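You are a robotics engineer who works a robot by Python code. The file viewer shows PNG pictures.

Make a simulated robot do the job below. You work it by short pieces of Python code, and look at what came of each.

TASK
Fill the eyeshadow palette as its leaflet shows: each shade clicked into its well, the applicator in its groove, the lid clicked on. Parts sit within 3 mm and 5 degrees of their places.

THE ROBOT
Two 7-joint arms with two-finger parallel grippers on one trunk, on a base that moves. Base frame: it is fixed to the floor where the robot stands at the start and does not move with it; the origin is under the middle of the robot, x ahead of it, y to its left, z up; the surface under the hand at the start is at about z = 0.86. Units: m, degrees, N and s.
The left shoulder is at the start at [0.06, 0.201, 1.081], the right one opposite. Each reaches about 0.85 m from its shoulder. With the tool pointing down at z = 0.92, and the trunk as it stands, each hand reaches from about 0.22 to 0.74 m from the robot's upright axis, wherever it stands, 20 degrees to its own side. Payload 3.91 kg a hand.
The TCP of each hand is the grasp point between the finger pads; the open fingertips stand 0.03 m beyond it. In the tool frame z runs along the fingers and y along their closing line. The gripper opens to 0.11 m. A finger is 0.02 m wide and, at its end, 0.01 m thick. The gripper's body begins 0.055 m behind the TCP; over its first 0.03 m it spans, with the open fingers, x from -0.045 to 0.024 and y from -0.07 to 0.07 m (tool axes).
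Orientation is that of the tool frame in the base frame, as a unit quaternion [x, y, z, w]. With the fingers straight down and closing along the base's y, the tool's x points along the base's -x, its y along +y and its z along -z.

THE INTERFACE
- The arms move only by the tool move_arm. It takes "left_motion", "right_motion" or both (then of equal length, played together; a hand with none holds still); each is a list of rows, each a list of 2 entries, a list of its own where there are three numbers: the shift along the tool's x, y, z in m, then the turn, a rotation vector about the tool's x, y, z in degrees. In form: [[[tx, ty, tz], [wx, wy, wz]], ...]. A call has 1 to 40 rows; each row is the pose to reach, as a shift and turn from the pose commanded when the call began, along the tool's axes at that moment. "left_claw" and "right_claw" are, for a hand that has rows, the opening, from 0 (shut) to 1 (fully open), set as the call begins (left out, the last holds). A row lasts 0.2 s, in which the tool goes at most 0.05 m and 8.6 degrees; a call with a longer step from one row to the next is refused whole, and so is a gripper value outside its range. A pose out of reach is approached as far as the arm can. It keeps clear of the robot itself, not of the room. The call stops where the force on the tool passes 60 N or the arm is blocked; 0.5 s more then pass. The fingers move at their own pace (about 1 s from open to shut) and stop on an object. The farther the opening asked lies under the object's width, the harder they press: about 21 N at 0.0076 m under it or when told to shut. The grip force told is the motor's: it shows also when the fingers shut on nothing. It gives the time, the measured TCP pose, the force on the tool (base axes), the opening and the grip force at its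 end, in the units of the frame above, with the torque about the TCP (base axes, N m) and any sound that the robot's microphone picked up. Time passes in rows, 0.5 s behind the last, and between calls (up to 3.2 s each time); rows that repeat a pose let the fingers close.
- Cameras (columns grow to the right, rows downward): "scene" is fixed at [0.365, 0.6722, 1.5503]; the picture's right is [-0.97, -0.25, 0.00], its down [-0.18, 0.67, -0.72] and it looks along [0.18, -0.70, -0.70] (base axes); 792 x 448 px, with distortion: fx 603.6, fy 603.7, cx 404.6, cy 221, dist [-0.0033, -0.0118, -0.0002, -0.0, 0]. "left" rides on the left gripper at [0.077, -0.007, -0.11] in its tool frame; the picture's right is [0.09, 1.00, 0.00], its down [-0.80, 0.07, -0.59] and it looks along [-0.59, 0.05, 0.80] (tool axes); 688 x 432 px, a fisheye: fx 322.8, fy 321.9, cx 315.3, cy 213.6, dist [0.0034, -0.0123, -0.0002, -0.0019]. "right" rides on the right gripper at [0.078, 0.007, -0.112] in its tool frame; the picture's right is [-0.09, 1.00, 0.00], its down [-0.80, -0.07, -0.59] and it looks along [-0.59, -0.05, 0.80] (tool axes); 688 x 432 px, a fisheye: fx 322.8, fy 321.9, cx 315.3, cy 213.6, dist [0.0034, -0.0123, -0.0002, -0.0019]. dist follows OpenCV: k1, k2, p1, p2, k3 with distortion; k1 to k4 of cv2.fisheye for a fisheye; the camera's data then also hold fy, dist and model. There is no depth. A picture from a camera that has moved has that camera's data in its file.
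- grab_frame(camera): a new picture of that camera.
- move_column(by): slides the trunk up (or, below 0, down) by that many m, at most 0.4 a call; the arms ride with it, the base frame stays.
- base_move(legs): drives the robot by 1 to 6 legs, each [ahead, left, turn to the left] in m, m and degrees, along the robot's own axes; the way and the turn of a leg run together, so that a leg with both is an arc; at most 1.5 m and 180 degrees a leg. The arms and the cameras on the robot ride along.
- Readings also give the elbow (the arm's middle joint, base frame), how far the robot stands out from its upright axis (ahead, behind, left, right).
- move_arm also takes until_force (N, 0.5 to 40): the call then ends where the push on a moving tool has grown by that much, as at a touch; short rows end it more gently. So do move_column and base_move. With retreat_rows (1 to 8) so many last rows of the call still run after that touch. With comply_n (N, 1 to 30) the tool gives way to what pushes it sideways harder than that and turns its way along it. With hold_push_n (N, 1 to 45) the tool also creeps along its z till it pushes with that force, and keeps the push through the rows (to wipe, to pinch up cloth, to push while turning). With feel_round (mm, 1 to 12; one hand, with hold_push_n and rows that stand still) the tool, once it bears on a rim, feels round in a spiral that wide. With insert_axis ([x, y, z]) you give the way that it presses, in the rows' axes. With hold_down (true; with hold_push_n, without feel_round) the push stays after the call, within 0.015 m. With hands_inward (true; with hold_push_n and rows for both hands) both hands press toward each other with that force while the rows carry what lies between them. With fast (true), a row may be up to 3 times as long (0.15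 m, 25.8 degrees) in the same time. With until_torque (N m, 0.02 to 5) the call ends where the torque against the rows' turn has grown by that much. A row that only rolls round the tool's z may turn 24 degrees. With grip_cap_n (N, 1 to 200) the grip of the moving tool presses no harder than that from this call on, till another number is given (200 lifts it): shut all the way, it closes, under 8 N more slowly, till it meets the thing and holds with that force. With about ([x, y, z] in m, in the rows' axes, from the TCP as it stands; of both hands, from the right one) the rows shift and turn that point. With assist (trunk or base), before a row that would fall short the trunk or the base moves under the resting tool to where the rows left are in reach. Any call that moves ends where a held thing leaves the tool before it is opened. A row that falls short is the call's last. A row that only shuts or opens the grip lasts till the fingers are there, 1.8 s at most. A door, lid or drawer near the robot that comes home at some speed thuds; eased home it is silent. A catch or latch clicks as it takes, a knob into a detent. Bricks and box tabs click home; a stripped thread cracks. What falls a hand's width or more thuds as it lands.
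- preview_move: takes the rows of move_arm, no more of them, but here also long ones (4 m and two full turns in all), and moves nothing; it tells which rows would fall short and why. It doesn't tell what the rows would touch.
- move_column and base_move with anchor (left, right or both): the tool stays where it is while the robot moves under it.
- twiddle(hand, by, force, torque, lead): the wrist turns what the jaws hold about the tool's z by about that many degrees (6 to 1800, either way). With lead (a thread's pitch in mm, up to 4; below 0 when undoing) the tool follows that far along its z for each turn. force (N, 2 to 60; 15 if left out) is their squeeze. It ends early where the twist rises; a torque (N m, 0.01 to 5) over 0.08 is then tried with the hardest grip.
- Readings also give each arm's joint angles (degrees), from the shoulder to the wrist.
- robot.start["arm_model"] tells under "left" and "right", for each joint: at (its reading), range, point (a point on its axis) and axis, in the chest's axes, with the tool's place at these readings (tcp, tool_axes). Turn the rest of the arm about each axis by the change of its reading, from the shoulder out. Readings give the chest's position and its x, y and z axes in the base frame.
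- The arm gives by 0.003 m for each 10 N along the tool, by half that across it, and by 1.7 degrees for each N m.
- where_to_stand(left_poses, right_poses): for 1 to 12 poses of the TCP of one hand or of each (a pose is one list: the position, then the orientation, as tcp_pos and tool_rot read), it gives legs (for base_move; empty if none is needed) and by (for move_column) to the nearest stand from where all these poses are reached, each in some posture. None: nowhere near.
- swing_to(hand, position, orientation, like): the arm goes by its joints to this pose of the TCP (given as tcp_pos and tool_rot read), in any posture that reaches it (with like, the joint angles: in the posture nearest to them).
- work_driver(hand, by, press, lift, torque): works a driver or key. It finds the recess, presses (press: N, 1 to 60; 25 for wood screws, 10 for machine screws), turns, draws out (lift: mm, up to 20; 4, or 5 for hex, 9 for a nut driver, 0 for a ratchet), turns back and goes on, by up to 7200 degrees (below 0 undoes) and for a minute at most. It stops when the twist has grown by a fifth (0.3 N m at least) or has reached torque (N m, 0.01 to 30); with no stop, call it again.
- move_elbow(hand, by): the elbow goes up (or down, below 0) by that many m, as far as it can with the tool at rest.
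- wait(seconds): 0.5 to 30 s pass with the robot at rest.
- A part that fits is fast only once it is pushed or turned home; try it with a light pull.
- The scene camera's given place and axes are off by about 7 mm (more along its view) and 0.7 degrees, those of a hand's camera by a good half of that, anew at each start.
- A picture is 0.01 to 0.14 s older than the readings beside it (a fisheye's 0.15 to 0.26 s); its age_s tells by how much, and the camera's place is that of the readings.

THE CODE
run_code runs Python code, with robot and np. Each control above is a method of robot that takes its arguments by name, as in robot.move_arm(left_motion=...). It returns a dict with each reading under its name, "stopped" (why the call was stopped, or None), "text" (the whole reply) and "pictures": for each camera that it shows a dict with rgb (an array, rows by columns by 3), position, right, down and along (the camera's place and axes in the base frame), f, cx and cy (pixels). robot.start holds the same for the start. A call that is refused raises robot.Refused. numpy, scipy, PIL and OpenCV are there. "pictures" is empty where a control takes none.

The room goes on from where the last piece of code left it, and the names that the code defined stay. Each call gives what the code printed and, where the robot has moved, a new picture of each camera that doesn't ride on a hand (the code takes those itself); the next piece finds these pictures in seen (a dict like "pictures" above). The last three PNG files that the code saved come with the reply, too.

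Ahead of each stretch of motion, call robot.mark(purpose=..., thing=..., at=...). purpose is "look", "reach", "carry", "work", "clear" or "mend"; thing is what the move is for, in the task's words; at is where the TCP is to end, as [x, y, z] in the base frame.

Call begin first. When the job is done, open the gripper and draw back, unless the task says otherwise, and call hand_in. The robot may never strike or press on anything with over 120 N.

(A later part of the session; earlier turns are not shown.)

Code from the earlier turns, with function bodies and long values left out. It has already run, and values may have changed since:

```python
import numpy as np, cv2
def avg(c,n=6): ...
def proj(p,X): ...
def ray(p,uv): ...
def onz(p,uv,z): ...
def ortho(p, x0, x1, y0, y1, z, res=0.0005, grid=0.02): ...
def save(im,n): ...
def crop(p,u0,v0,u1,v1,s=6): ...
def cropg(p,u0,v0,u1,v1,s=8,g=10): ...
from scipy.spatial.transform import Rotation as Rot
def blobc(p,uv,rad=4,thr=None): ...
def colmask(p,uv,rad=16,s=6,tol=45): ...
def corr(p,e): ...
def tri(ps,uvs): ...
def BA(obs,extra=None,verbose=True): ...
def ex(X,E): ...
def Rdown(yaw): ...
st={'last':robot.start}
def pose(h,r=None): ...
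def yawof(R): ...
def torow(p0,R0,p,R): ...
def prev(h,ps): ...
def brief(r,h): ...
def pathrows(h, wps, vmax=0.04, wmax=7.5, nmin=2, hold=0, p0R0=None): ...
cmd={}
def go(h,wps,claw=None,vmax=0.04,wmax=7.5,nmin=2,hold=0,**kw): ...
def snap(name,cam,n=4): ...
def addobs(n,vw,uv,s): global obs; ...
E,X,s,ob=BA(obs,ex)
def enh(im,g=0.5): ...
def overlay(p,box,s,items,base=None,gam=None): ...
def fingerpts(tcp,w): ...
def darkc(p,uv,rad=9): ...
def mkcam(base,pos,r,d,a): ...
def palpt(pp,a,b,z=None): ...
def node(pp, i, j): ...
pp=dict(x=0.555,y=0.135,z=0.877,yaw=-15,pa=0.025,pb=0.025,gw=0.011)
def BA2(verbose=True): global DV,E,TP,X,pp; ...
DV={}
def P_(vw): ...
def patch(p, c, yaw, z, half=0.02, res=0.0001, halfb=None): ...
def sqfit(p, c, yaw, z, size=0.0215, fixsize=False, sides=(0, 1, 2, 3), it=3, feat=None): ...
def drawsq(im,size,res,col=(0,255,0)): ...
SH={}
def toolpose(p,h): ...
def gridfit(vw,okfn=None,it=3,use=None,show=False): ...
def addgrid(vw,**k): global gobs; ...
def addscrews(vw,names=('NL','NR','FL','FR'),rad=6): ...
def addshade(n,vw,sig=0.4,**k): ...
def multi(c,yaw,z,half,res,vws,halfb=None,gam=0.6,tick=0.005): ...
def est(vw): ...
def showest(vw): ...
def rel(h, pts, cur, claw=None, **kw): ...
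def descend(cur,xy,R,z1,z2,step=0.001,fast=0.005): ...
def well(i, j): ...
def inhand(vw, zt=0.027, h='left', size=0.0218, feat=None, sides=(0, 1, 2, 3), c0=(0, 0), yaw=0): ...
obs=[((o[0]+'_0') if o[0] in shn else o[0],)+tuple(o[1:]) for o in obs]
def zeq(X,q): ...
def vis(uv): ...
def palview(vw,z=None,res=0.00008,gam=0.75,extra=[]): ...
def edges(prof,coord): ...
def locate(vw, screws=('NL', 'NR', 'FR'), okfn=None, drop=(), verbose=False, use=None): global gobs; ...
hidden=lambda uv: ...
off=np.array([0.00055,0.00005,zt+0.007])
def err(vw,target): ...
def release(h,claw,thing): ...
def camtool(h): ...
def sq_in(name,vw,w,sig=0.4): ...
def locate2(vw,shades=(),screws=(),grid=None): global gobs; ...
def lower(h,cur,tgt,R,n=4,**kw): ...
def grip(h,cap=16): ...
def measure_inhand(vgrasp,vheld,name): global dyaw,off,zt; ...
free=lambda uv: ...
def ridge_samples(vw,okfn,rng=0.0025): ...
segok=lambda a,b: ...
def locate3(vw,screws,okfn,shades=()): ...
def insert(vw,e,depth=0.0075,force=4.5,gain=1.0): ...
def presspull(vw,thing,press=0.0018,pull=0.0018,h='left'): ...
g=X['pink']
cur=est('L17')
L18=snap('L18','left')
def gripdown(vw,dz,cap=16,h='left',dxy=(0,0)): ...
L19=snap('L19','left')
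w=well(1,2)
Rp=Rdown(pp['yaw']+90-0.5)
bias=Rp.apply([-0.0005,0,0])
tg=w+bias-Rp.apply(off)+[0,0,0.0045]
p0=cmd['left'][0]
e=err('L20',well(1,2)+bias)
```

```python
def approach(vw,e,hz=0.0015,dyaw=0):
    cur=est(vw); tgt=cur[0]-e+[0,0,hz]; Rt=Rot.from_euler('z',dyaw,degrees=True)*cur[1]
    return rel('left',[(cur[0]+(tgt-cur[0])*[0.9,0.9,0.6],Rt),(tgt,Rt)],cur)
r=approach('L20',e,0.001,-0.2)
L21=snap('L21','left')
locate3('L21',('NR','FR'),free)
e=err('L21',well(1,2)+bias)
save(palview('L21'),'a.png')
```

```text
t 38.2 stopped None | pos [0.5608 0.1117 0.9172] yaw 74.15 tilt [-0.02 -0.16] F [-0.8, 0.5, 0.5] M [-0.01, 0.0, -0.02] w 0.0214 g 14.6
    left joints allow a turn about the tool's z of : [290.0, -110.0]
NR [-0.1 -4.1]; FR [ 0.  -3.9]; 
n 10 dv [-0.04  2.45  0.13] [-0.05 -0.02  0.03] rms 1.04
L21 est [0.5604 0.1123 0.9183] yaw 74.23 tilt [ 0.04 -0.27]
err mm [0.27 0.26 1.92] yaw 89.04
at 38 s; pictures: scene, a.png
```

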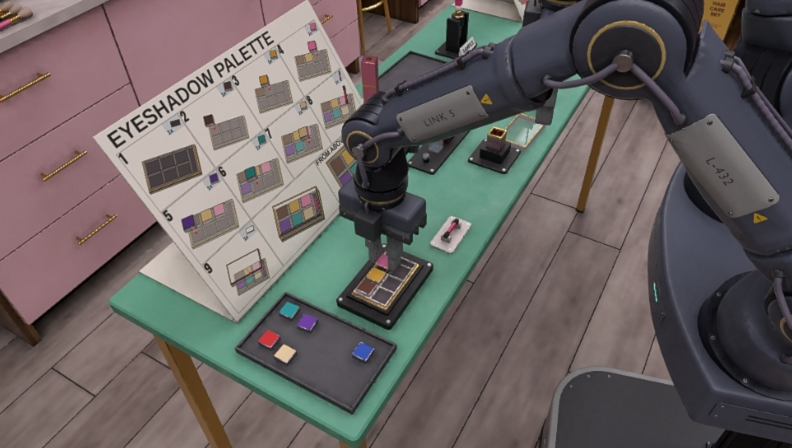

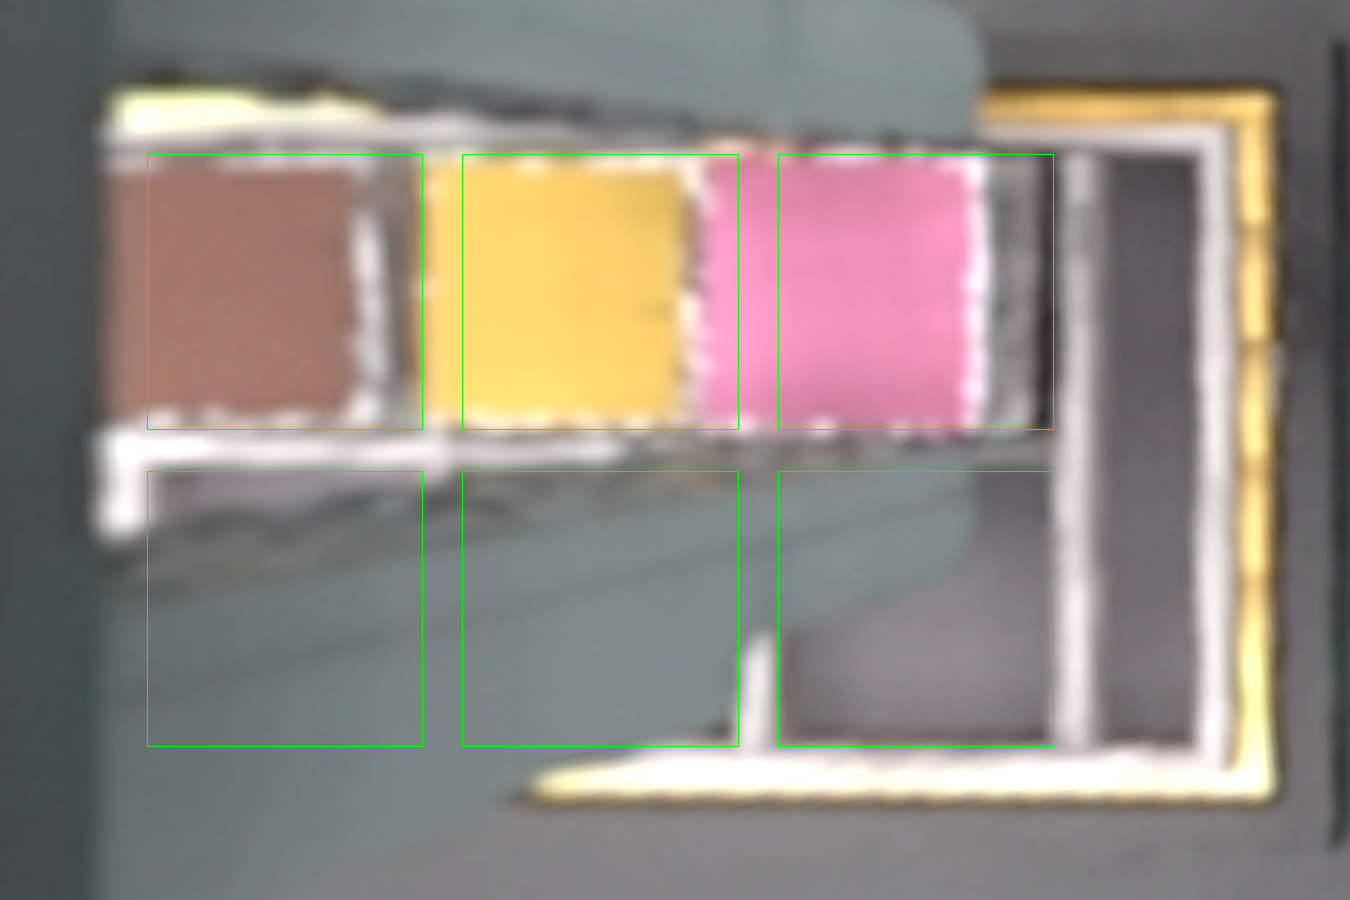

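```python
r=insert('L21',e,depth=0.0085,gain=1.4)
L22=snap('L22','left')
locate3('L22',('NR','FR'),free)
e=err('L22',well(1,2)+bias)
save(palview('L22'),'a.png')
```

```text
t 40.4 stopped stopped in row 8 (left hand): the force on the tool changed by as much as was asked; the commanded pose now lies on the row's line, as far along as the tool got | pos [0.5595 0.1105 0.9122] yaw 74.15 tilt [ 0.07 -0.09] F [0.1, 1.3, 0.3] M [0.1, 0.01, -0.01] w 0.0213 g 14.7
    left joints allow a turn about the tool's z of : [290.0, -110.0]
    heard : snap
    stopped in row 8 (left hand) : the force on the tool changed by as much as was asked; the commanded pose now lies on the row's line, as far along as the tool got
NR [2.4 0.8]; FR [1.2 0.7]; 
n 9 dv [-0.74 -0.2   0.72] [ 0.01 -0.05 -0.02] rms 1.38
L22 est [0.5599 0.1118 0.913 ] yaw 74.25 tilt [-0.02 -0.13]
err mm [-0.23 -0.07 -3.34] yaw 89.07
at 40 s; pictures: scene, a.png
```

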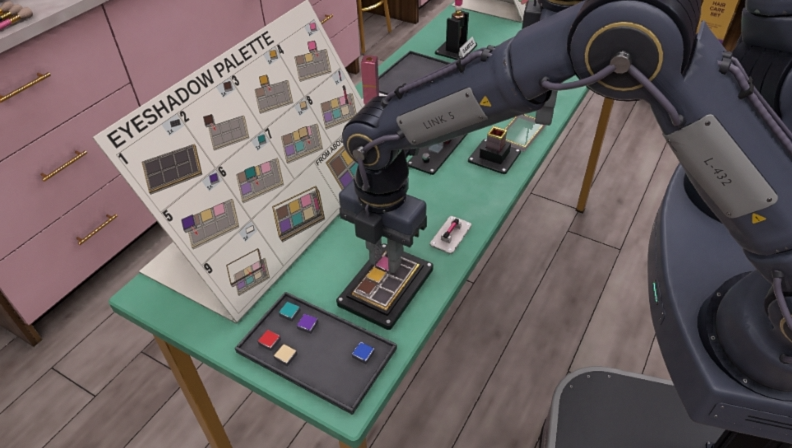

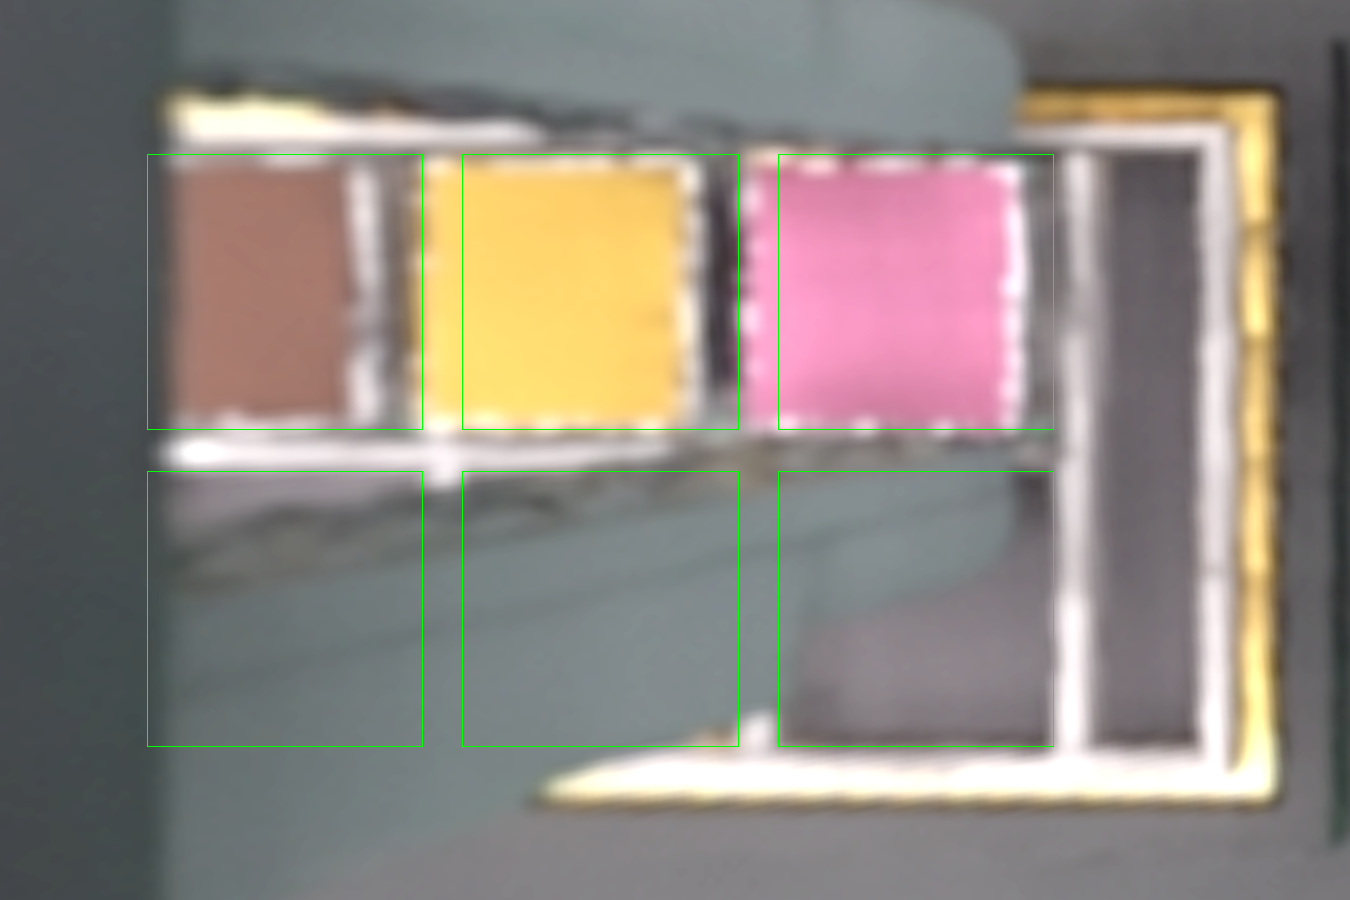

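```python
r=presspull('L22','pink shade')
assert r['left_mean force'][2]<-0.8
release('left',0.265,'pink shade')
g=X['purple']; print(g,SH['purple'][1])
robot.mark(purpose='reach',thing='purple shade',at=[round(g[0],4),round(g[1],4),0.9024])
cmd['left']=camtool('left'); p0=cmd['left'][0]
r=go('left',[(p0+[0,0,0.014],74),((0.598,0.17,0.942),34),((g[0]-0.002,g[1]-0.003,0.924),-4),((g[0],g[1],0.912),-7.5)],vmax=0.03)
L23=snap('L23','left')
save(cv2.resize(L23['rgb'],None,fx=2,fy=2,interpolation=cv2.INTER_CUBIC),'a.png')
```

```text
t 41.4 stopped None | pos [0.5597 0.1114 0.9145] yaw 74.15 tilt [-0.02 -0.16] F [0.4, 1.1, -1.7] M [0.08, 0.01, 0.01] w 0.0213 g 14.3
    left_mean force : [0.2, 0.72, -0.78]
    right_mean force : [-0.19, -0.19, 0.5]
    left joints allow a turn about the tool's z of : [290.0, -110.0]
Traceback (most recent call last):
  File "code40", line 3, in <module>
    assert r['left_mean force'][2]<-0.8
           ^^^^^^^^^^^^^^^^^^^^^^^^^^^^
AssertionError
at 41 s; pictures: scene
```

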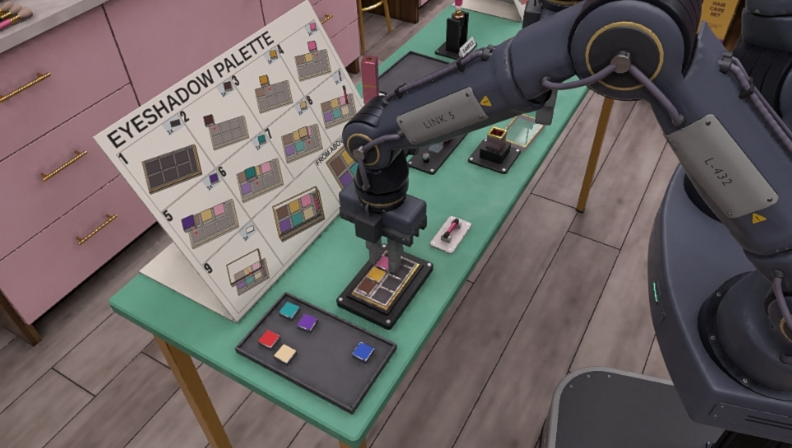

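```python
L22b=snap('L22b','left')
locate3('L22b',('NR','FR'),free)
e=err('L22b',well(1,2)+bias)
save(np.vstack([palview('L22')[50:550],palview('L22b')[50:550]]),'a.png')
```

```text
NR [2.6 0.3]; FR [0.1 0.1]; 
n 8 dv [-0.45 -0.6   1.95] [ 0.02 -0.04 -0.01] rms 1.04
L22b est [0.5599 0.1117 0.9137] yaw 74.22 tilt [ 0.01 -0.19]
err mm [-0.2  -0.3  -2.65] yaw 89.03
at 41 s; pictures: a.png
```

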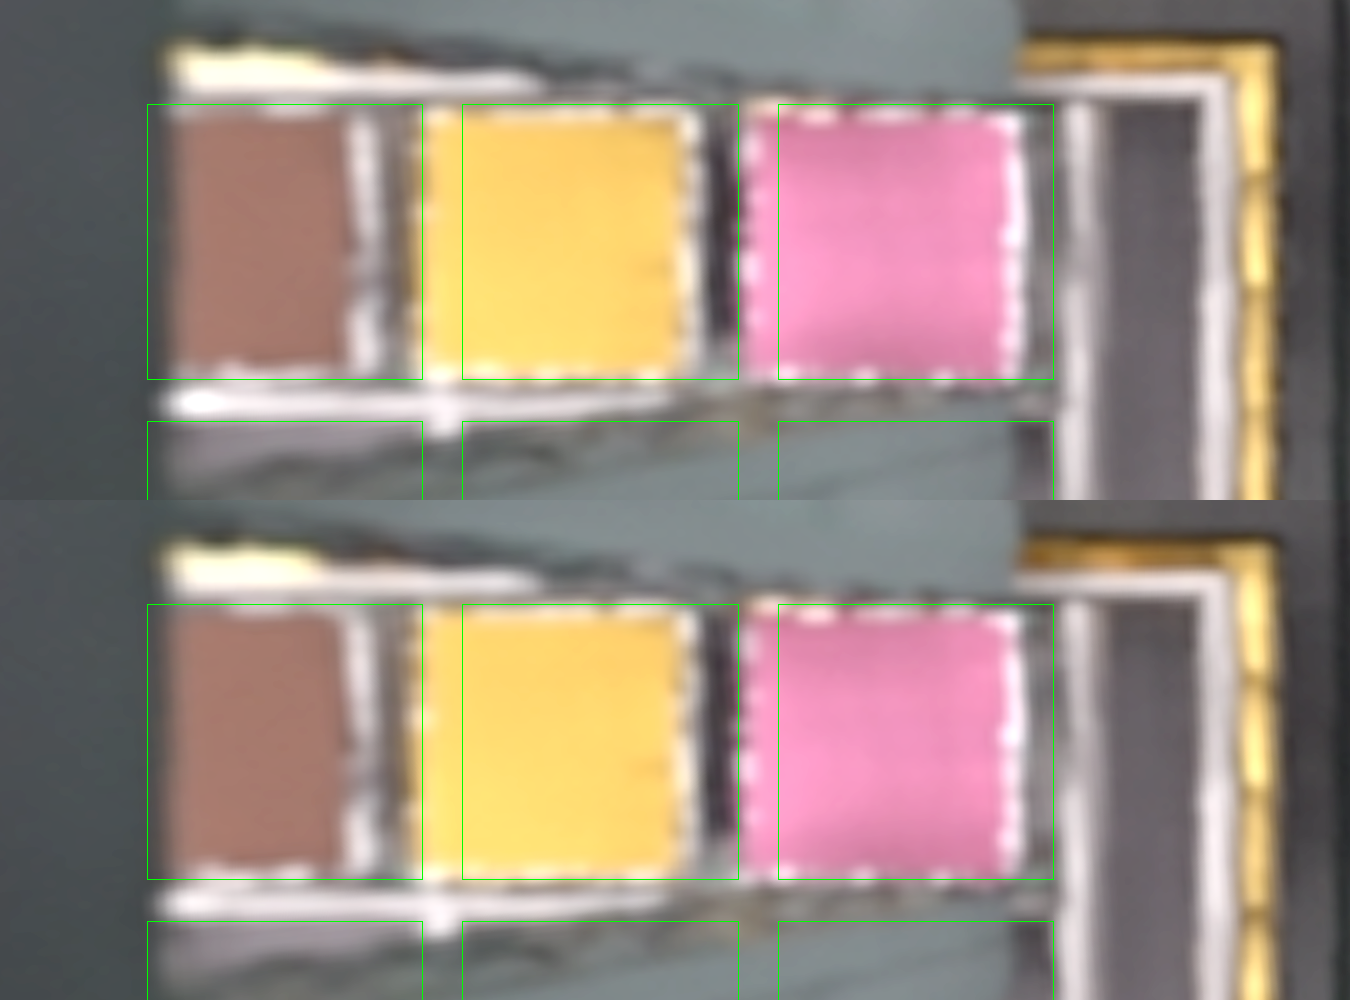

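```python
release('left',0.265,'pink shade')
g=X['purple']; print(g,SH['purple'][1])
robot.mark(purpose='reach',thing='purple shade',at=[round(g[0],4),round(g[1],4),0.9024])
cmd['left']=camtool('left'); p0=cmd['left'][0]
r=go('left',[(p0+[0,0,0.014],74),((0.598,0.17,0.942),34),((g[0]-0.002,g[1]-0.003,0.924),-4),((g[0],g[1],0.912),-7.5)],vmax=0.03)
L23=snap('L23','left')
save(cv2.resize(L23['rgb'],None,fx=2,fy=2,interpolation=cv2.INTER_CUBIC),'a.png')
```

```text
t 42.4 stopped None | pos [0.5605 0.1102 0.9147] yaw 74.15 tilt [-0.02 -0.16] F [0.9, 0.4, 0.2] M [0.0, 0.03, 0.02] w 0.0288 g 0.1
    left_mean force : [-0.03, 0.62, -0.43]
    right_mean force : [-0.28, 0.07, 0.17]
    left joints allow a turn about the tool's z of : [290.0, -110.0]
[0.63629197 0.22885548 0.87288399] -7.153121281188561
t 45.7 stopped None | pos [0.6365 0.2287 0.9116] yaw -7.00 tilt [ 0.11 -0.12] F [0.3, 0.0, -0.5] M [0.0, -0.02, -0.01] w 0.0288 g 0.1
    left joints allow a turn about the tool's z of : [180.0, -200.0]
at 46 s; pictures: scene, a.png
```

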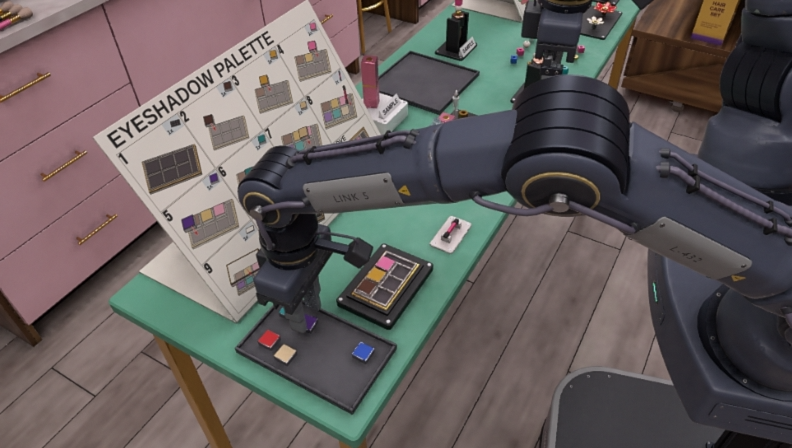

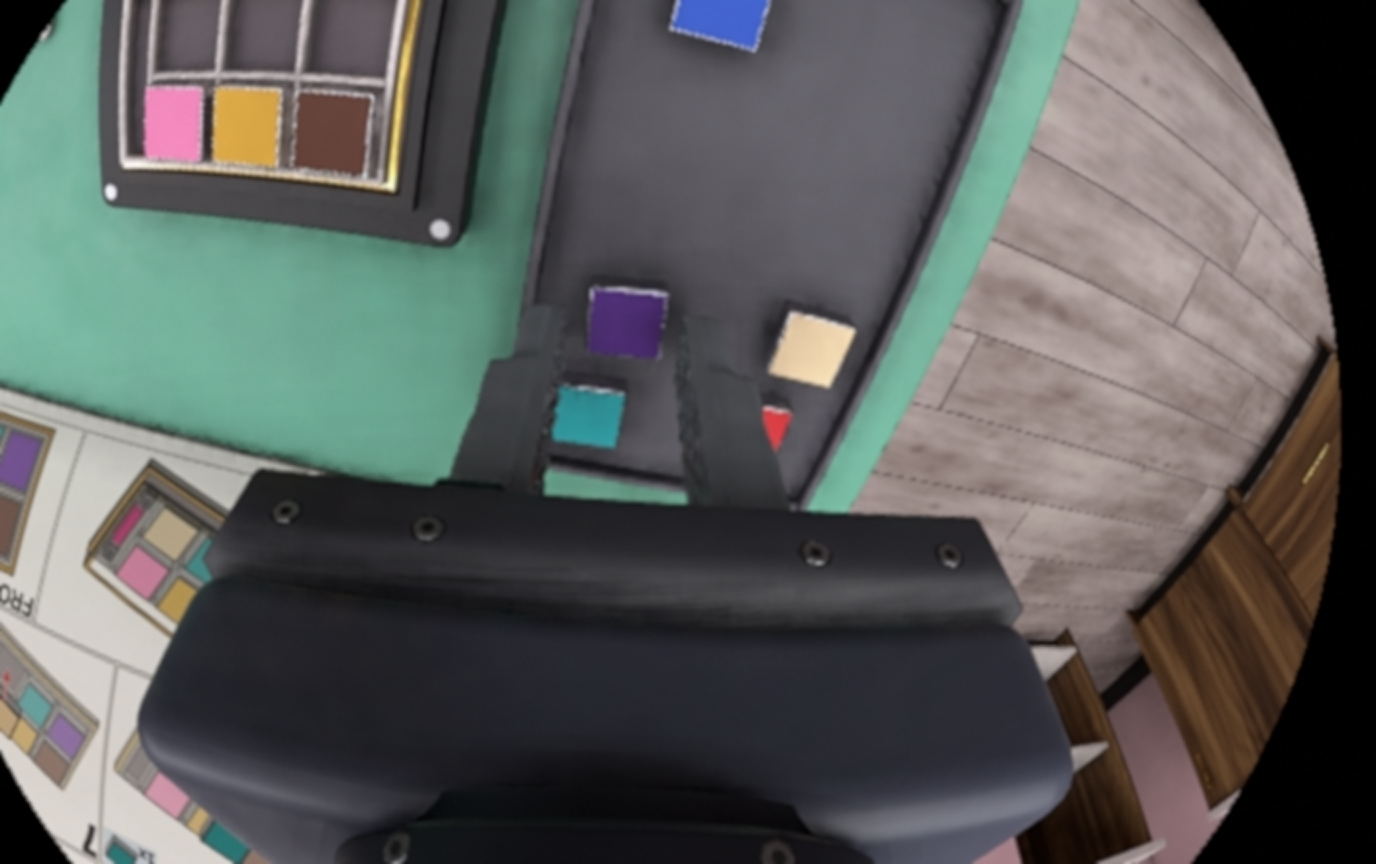

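```python
locate2('L23',('purple','cream','teal'),('FL','FR'))
Rp_=Rot.from_euler('z',-pp['yaw'],degrees=True)
for n,j in(('brown',0),('gold',1),('pink',2)):
    for dz in(0.003,0.004,0.005):
        f=sqfit(P_('L23'),well(1,j),pp['yaw'],pp['z']+dz); print(n,dz,(Rp_.apply(np.r_[f[0]-well(1,j)[:2],0])[:2]*1000).round(2),round(f[1],1),round(f[2]*1000,1))
cur=est('L23')
r=lower('left',cur,np.r_[X['purple'][:2],0.9026],Rdown(-7.6),n=3)
L24=snap('L24','left')
locate2('L24',('purple','cream','teal'),('FL','FR'))
print(toolpose(L24,'left')[0])
save(enh(cropg(L24,230,100,400,250,6),0.7),'b.png')
```

```text
FL [ 2.4 -0. ]; FR [ 3.1 -1.1]; 
FL [ 0.2 -0.2]; FR [ 0.1 -0.2]; 
purple [0.15 0.11] -6.6 21.7 | cream [-0.06 -0.57] -15.2 21.4 | teal [ 0.7  -0.13] -11.8 20.6 | dv [-0.38  0.35 -2.02] [ 0.04  0.01 -0.28] rms 1.13
L23 est [0.6368 0.2281 0.9136] yaw -6.96 tilt [ 0.04 -0.33]
brown 0.003 [ 1.5  -0.61] -14.8 23.2
brown 0.004 [ 1.23 -0.16] -14.7 23.1
brown 0.005 [0.98 0.29] -14.9 22.9
gold 0.003 [ 1.47 -0.77] -15.7 23.0
gold 0.004 [ 1.21 -0.12] -15.7 22.8
gold 0.005 [0.95 0.48] -15.8 22.7
pink 0.003 [ 1.56 -0.93] -16.7 22.9
pink 0.004 [ 1.31 -0.15] -17.0 22.7
pink 0.005 [1.05 0.66] -17.0 22.6
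t 46.5 stopped None | pos [0.6362 0.2296 0.9007] yaw -7.91 tilt [-0.09  0.35] F [-0.2, 0.4, 0.1] M [-0.02, 0.02, 0.0] w 0.0288 g 0.1
    left joints allow a turn about the tool's z of : [180.0, -200.0]
FL [ 2.4 -0.7]; FR [ 2.6 -0. ]; 
FL [-0.3 -0.2]; FR [0.2 0.1]; 
purple [0.01 0.11] -6.3 21.6 | cream [-0.19 -0.45] -15.5 21.5 | teal [0.44 1.35] -15.0 20.6 | dv [-0.78  0.55 -1.03] [-0.   -0.13  0.09] rms 2.06
L24 est [0.6368 0.2295 0.9032] yaw -8.01 tilt [-0.19  0.29]
[0.63705703 0.23061004 0.90202583]
at 47 s; pictures: scene, b.png
```

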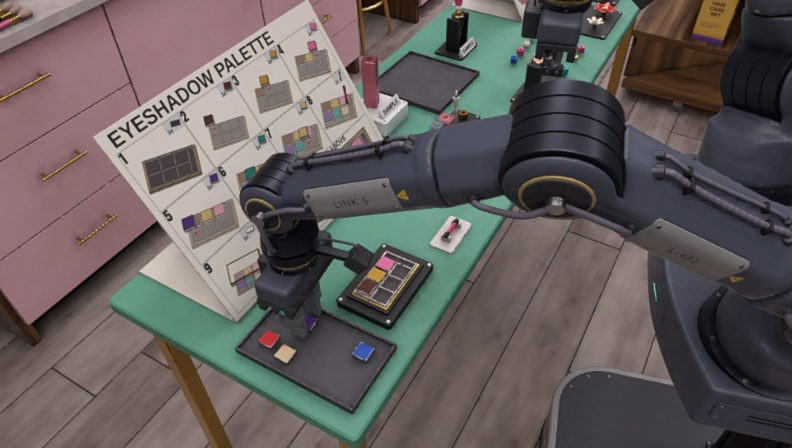

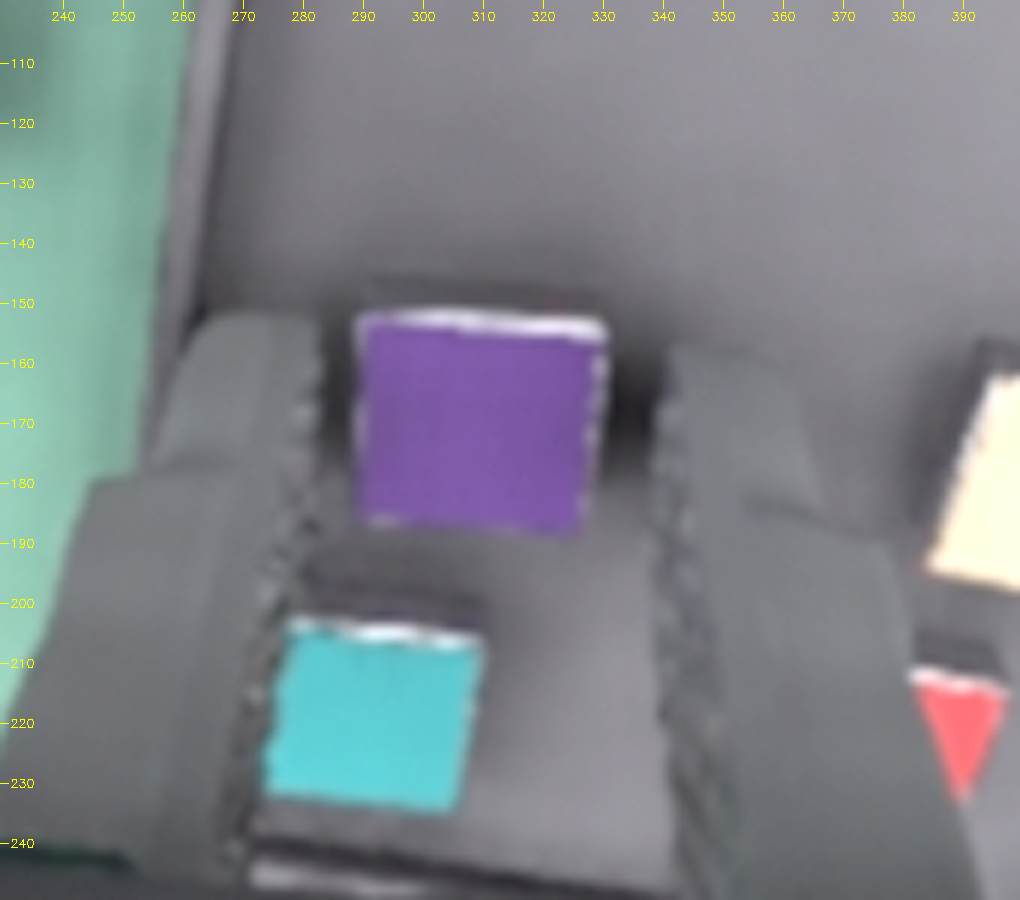

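```python
obs=[o for o in obs if not(o[0]=='teal' and o[1] in('L23','L24')) and not (o[0]=='pink' and o[1]=='L10')]
def chroma(rgb): return rgb.max(2)-rgb.min(2)
S2=snap('S2','scene',6)
for n,j in(('Sbrown',0),('Sgold',1),('Spink',2)):
    for v in('L23','L24','S2'):
        z=pp['z']+0.0042
        f=sqfit(P_(v),well(1,j),pp['yaw'],z,feat=chroma,size=0.0195); addobs(n,v,proj(P_(v),np.r_[f[0],z]),0.5); print(n,v,(Rp_.apply(np.r_[f[0]-well(1,j)[:2],0])[:2]*1000).round(2),round(f[1],1),round(f[2]*1000,1))
def zseat(X,q):
    r=[]
    for n,(i,j) in dict(Sbrown=(1,0),Sgold=(1,1),Spink=(1,2),Spurple=(-1,0),Steal=(-1,1),Scream=(-1,2)).items():
        if n in X: r+=list((X[n][:2]-palpt(q,0.5*i*q['pa'],(1-j)*q['pb'])[:2])/0.0002)+[(X[n][2]-X['Sgold'][2])/0.0002]
    return np.array(r)
zobs=[zeq,zseat]
s=BA2(False)
print(pp); print({n:X[n].round(4) for n in('Sgold','purple','teal','cream','FL')},E['left'])
for v in('L3','L8','L11','L19','L23','L24'): showest(v); print('   dv',(DV[v][:3]*1000).round(1))
```

```text
Sbrown L23 [ 0.21 -0.05] -15.2 19.2
Sbrown L24 [ 0.24 -0.37] -15.0 19.2
Sbrown S2 [ 0.8  -0.24] -15.1 19.0
Sgold L23 [ 0.03 -0.29] -15.9 19.9
Sgold L24 [ 0.16 -0.63] -15.5 20.0
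Sgold S2 [ 0.38 -0.86] -15.9 20.3
Spink L23 [-0.1  -0.35] -16.4 20.3
Spink L24 [ 0.1  -0.66] -16.6 20.3
Spink S2 [ 0.26 -1.22] -15.7 20.6
{'x': np.float64(0.5540938321253429), 'y': np.float64(0.1387029743210642), 'z': np.float64(0.8811918199601645), 'yaw': np.float64(-14.802695273009716), 'pa': np.float64(0.02531885515964542), 'pb': np.float64(0.025281636505495336), 'gw': np.float64(0.011703649135634054)}
{'Sgold': array([0.5664, 0.1355, 0.886 ]), 'purple': array([0.6365, 0.2291, 0.873 ]), 'teal': array([0.6682, 0.2159, 0.873 ]), 'cream': array([0.6462, 0.2832, 0.873 ]), 'FL': array([0.6058, 0.18  , 0.8724])} [ 0.00326962  0.00247841 -0.01224172  0.00201871 -0.00388022 -0.00135714]
L3 est [0.6159 0.2894 0.9011] yaw -33.05 tilt [-0.11  0.15]
   dv [-0.  -0.6  0.1]
L8 est [0.5743 0.1598 0.9133] yaw -14.79 tilt [ 0.58 -0.26]
   dv [-0.4 -1.   0.4]
L11 est [0.5904 0.2392 0.9011] yaw 93.33 tilt [0.14 0.08]
   dv [-0.6  1.4 -0.7]
L19 est [0.5664 0.2903 0.9014] yaw 102.22 tilt [-0.14 -0.09]
   dv [ 0.  -0.8  0.4]
L23 est [0.6371 0.2282 0.9135] yaw -6.98 tilt [ 0.08 -0.33]
   dv [-0.3  0.4 -1.8]
L24 est [0.6371 0.2298 0.903 ] yaw -7.97 tilt [-0.15  0.28]
   dv [-0.5  0.5 -0.8]
at 47 s; pictures: none, as the robot has not moved
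```

```python
r=grip('left')
L25=snap('L25','left')
locate2('L25',('cream',),('FL','FR')); print(toolpose(L25,'left')[0])
f,q=measure_inhand('L24','L25','purple')
save(enh(cropg(L25,230,100,400,250,6),0.7),'b.png')
assert 0.0205<r['left_grip_width']<0.023
w=well(-1,0); Rp=Rdown(pp['yaw']-dyaw*0.7); bias=Rp.apply([-0.0002,0,0]); tg=w+bias-Rp.apply(off)+[0,0,0.005]; print(tg)
robot.mark(purpose='carry',thing='purple shade',at=[round(tg[0],4),round(tg[1],4),0.914])
cmd['left']=est('L24'); p0=cmd['left'][0]
r=go('left',[(p0+[-0.002,-0.001,0.022],-8),((0.595,0.2,0.944),-11),(tg+[0.003,0.003,0.014],Rp),(tg,Rp)],vmax=0.025)
L26=snap('L26','left')
save(cv2.resize(L26['rgb'],None,fx=2,fy=2,interpolation=cv2.INTER_CUBIC),'a.png')
```

```text
t 47.5 stopped None | pos [0.6363 0.2298 0.901 ] yaw -8.02 tilt [0.15 0.45] F [-0.2, -0.1, -0.4] M [-0.01, 0.03, 0.0] w 0.0209 g 14.2
    left_mean force : [-0.08, 0.19, 0.16]
    right_mean force : [0.23, 0.22, 0.07]
    left joints allow a turn about the tool's z of : [180.0, -200.0]
FL [1.5 0. ]; FR [0.3 0. ]; 
FL [-0.  -0.1]; FR [-0.  0.]; 
cream [0.08 0.13] -15.2 21.6 | dv [-0.9  -0.26  0.64] [ 0.01 -0.05 -0.  ] rms 0.28
L25 est [0.6367 0.2299 0.9006] yaw -7.93 tilt [0.26 0.47]
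[0.63663905 0.23096685 0.90124437]
zt 0.0301 inhand [ 1.28 -0.32] 0.2 21.94
[0.54735574 0.16696579 0.92325522]
t 49.6 stopped None | pos [0.5446 0.1682 0.9215] yaw -14.82 tilt [0.36 0.07] F [1.4, -0.3, -0.7] M [0.01, 0.01, -0.04] w 0.0209 g 14.3
    left joints allow a turn about the tool's z of : [200.0, -210.0]
at 50 s; pictures: scene, b.png, a.png
```

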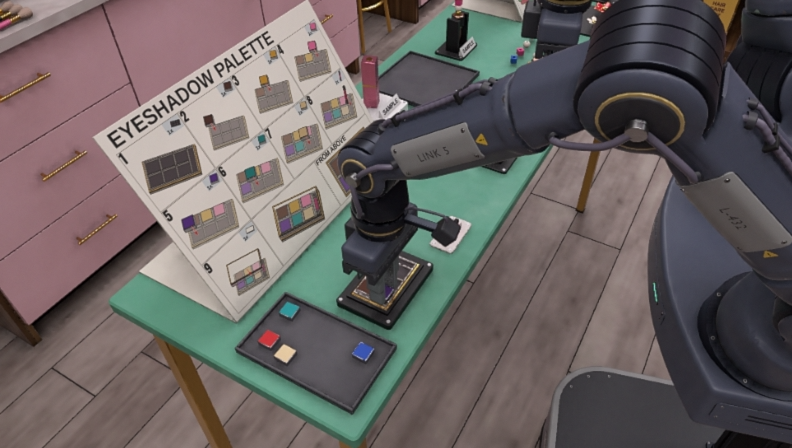

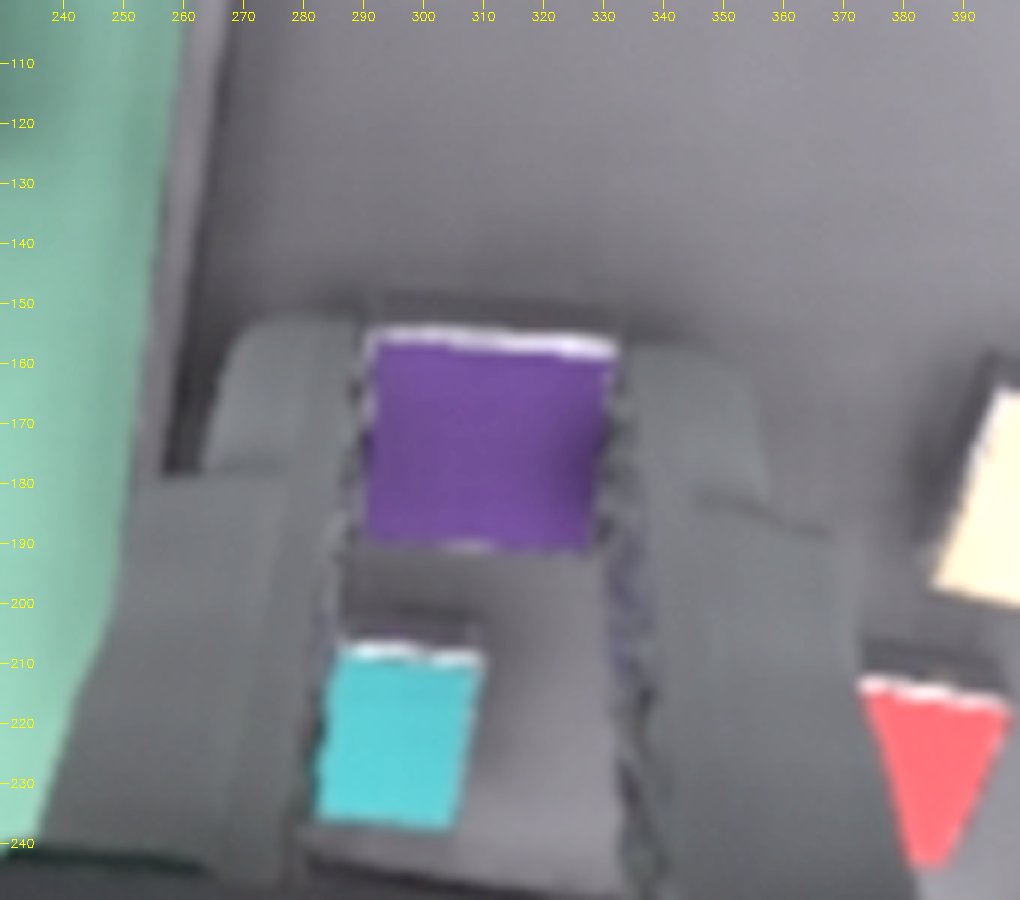

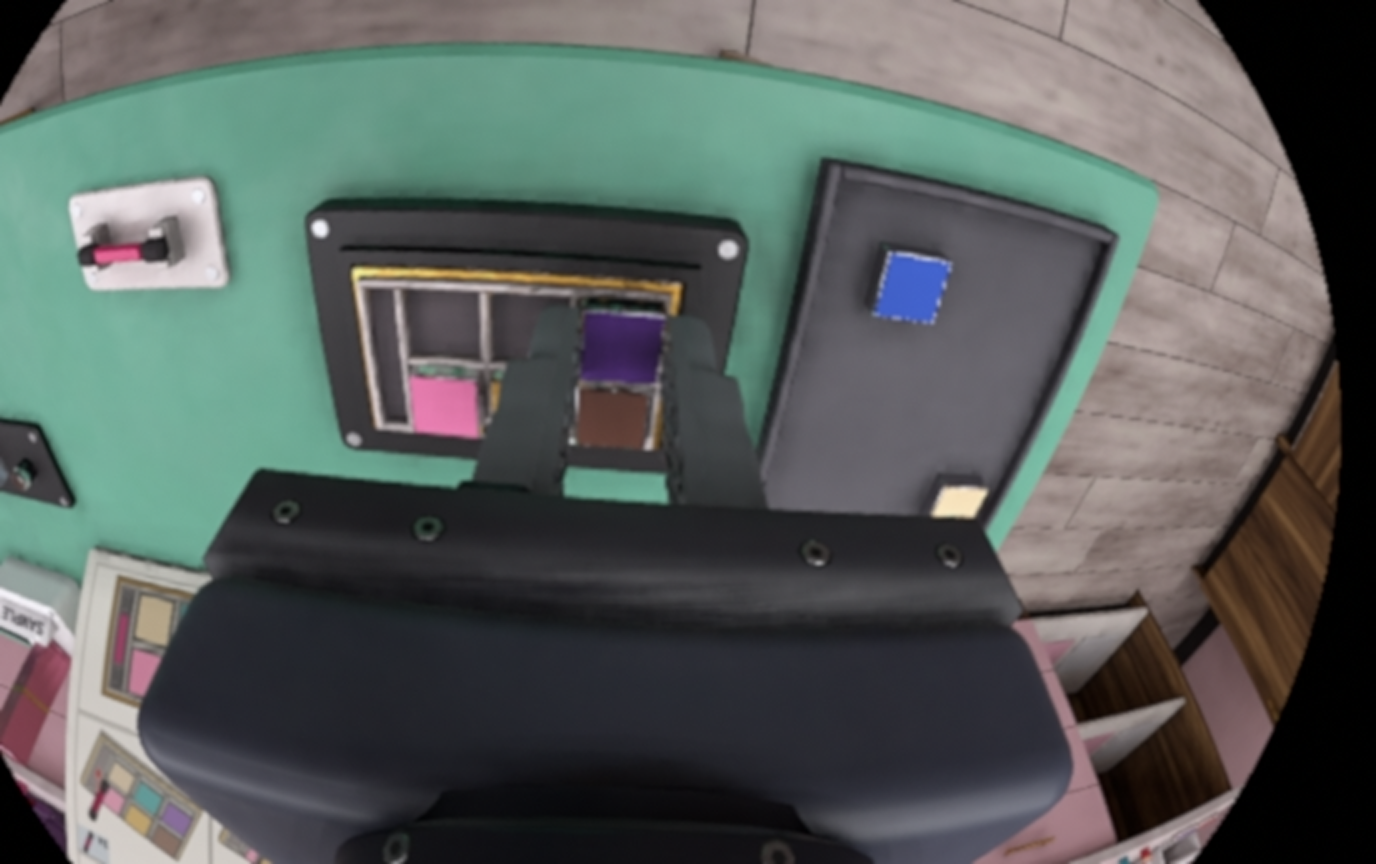

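```python
r=robot.wait(seconds=0.5); st['last']=r; brief(r,'left')
L27=snap('L27','left')
segok=lambda a,b: not((a[0]==b[0]==0) or (a[0]>=0 and b[0]>=0 and a[1]<4))
free2=lambda uv: (uv[1]<148) or (uv[0]<240) or (uv[1]<178 and uv[0]<255)
locate3('L26',('NL','NR','FR'),free2,shades=('blue',))
locate3('L27',('NL','NR','FR'),free2,shades=('blue',))
f,q=measure_inhand('L25','L27','purple')
e=err('L27',well(-1,0)+bias)
save(palview('L27'),'a.png')
```

```text
t 50.1 stopped None | pos [0.5447 0.1679 0.9213] yaw -14.82 tilt [0.36 0.07] F [-0.1, 0.2, -0.1] M [0.01, 0.0, 0.05] w 0.0209 g 14.2
    left_mean force : [-0.21, 0.04, 0.07]
    right_mean force : [0.51, -0.3, -0.25]
NL [2.  0.4]; NR [1.5 0.3]; FR [1.3 0.3]; 
n 24 dv [-0.3  -0.26  0.32] [ 0.01 -0.15 -0.05] rms 0.61
L26 est [0.5452 0.1682 0.9203] yaw -14.73 tilt [0.25 0.05]
NL [1.6 0.6]; NR [1.2 0.6]; FR [1.2 0.3]; 
n 24 dv [ 0.03 -0.32  0.15] [ 0.   -0.16 -0.05] rms 0.78
L27 est [0.5453 0.1681 0.9203] yaw -14.74 tilt [0.26 0.01]
zt 0.0276 inhand [0.9  0.44] -2.9 23.06
err mm [-2.04  1.99  4.56] yaw 0.06
at 50 s; pictures: scene, a.png
```

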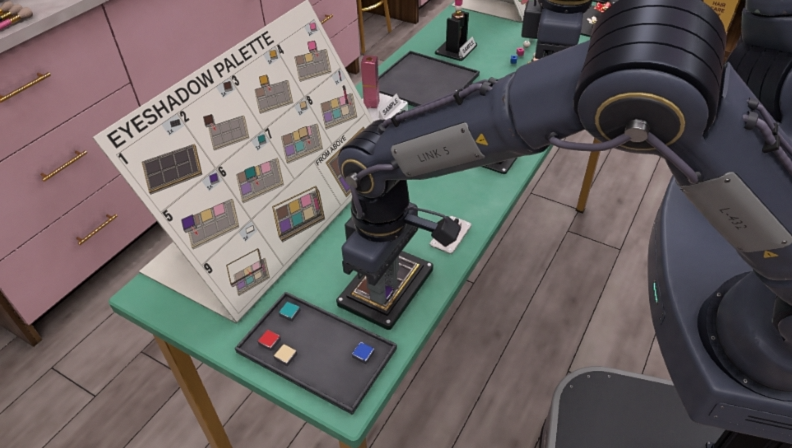

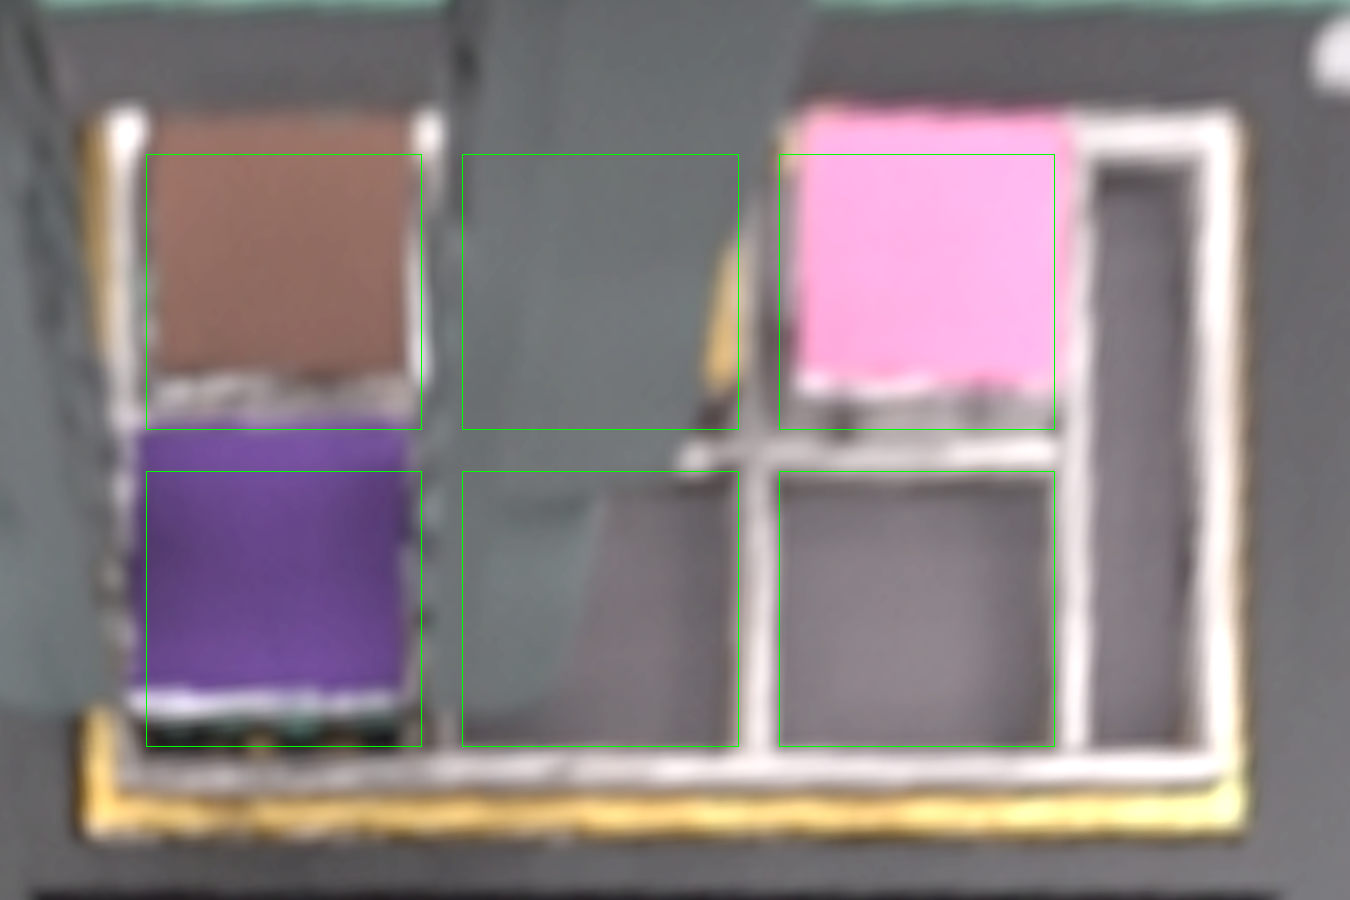

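```python
f,q=measure_inhand('L25','L25','purple')
e=err('L27',well(-1,0)+bias)
def approach(vw,e,hz=0.0015,dyaw=0):
    cur=est(vw); tgt=cur[0]-e+[0,0,hz]; Rt=Rot.from_euler('z',dyaw,degrees=True)*cur[1]
    return rel('left',[(cur[0]+(tgt-cur[0])*[0.9,0.9,0.6],Rt),(tgt+[0,0,0.0002],Rt),(tgt,Rt)],cur)
r=approach('L27',e,0.0015,-0.2)
L28=snap('L28','left')
locate3('L28',('NL','NR','FR'),free2,shades=('blue',))
e=err('L28',well(-1,0)+bias)
save(palview('L28'),'a.png')
```

```text
zt 0.0276 inhand [-0.13 -0.37] 0.4 21.54
err mm [-3.24  1.47  4.56] yaw 0.06
t 51.0 stopped None | pos [0.5485 0.166  0.9181] yaw -15.29 tilt [ 0.23 -0.03] F [-0.7, -0.8, -0.1] M [0.0, 0.01, 0.04] w 0.0209 g 14.2
    left joints allow a turn about the tool's z of : [200.0, -210.0]
NL [0.4 1.2]; NR [0.9 1. ]; FR [ 0.7 -0. ]; 
n 25 dv [ 0.52 -0.39 -0.54] [-0.   -0.11 -0.12] rms 0.86
L28 est [0.549  0.1665 0.9174] yaw -15.24 tilt [0.12 0.01]
err mm [ 0.32 -0.13  1.58] yaw -0.44
at 51 s; pictures: scene, a.png
```

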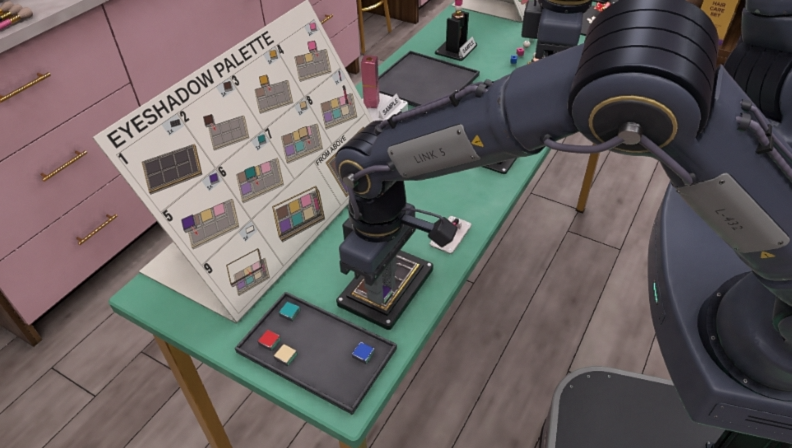

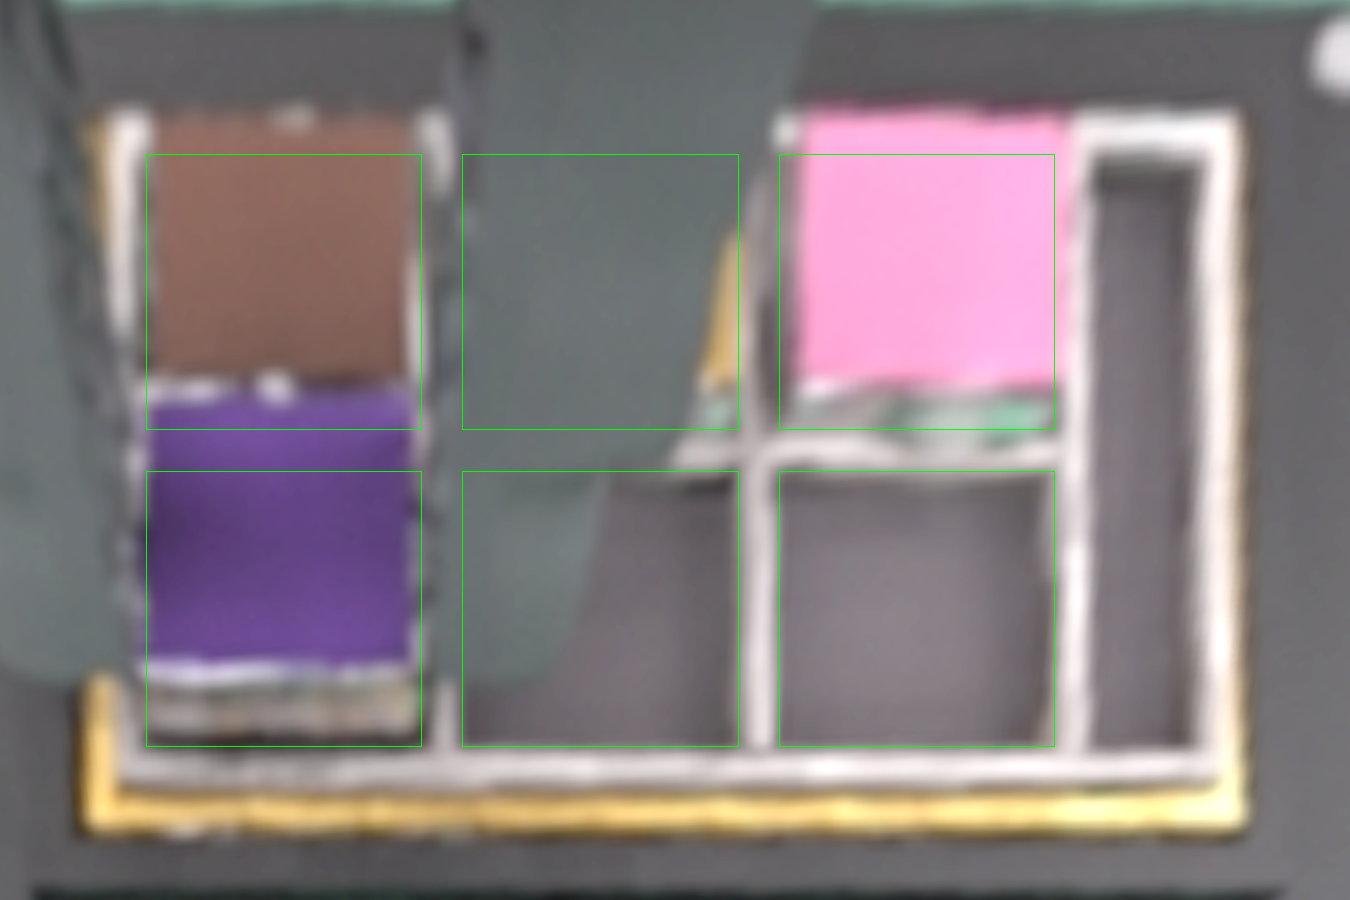

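```python
Rpal=Rot.from_euler('z',pp['yaw'],degrees=True)
e2=Rpal.apply([0.0005,0.0002,e[2]])
r=insert('L28',e2,depth=0.0085,gain=1.0)
L29=snap('L29','left')
locate3('L29',('NL','NR','FR'),free2,shades=('blue',))
e=err('L29',well(-1,0)+bias)
save(palview('L29'),'a.png')
```

```text
t 53.5 stopped stopped in row 10 (left hand): the force on the tool changed by as much as was asked; the commanded pose now lies on the row's line, as far along as the tool got | pos [0.5483 0.1647 0.9123] yaw -15.17 tilt [0.36 0.07] F [0.4, 0.5, 0.9] M [0.02, -0.03, 0.0] w 0.0209 g 13.9
    left joints allow a turn about the tool's z of : [200.0, -210.0]
    heard : snap
    stopped in row 10 (left hand) : the force on the tool changed by as much as was asked; the commanded pose now lies on the row's line, as far along as the tool got
NL [0.9 0.9]; NR [0.9 1. ]; FR [0.8 0.7]; 
n 25 dv [ 0.18 -0.74  0.21] [-0.   -0.11 -0.01] rms 0.91
L29 est [0.5489 0.1665 0.9119] yaw -15.18 tilt [0.28 0.06]
err mm [ 0.34 -0.08 -3.92] yaw -0.37
at 54 s; pictures: scene, a.png
```

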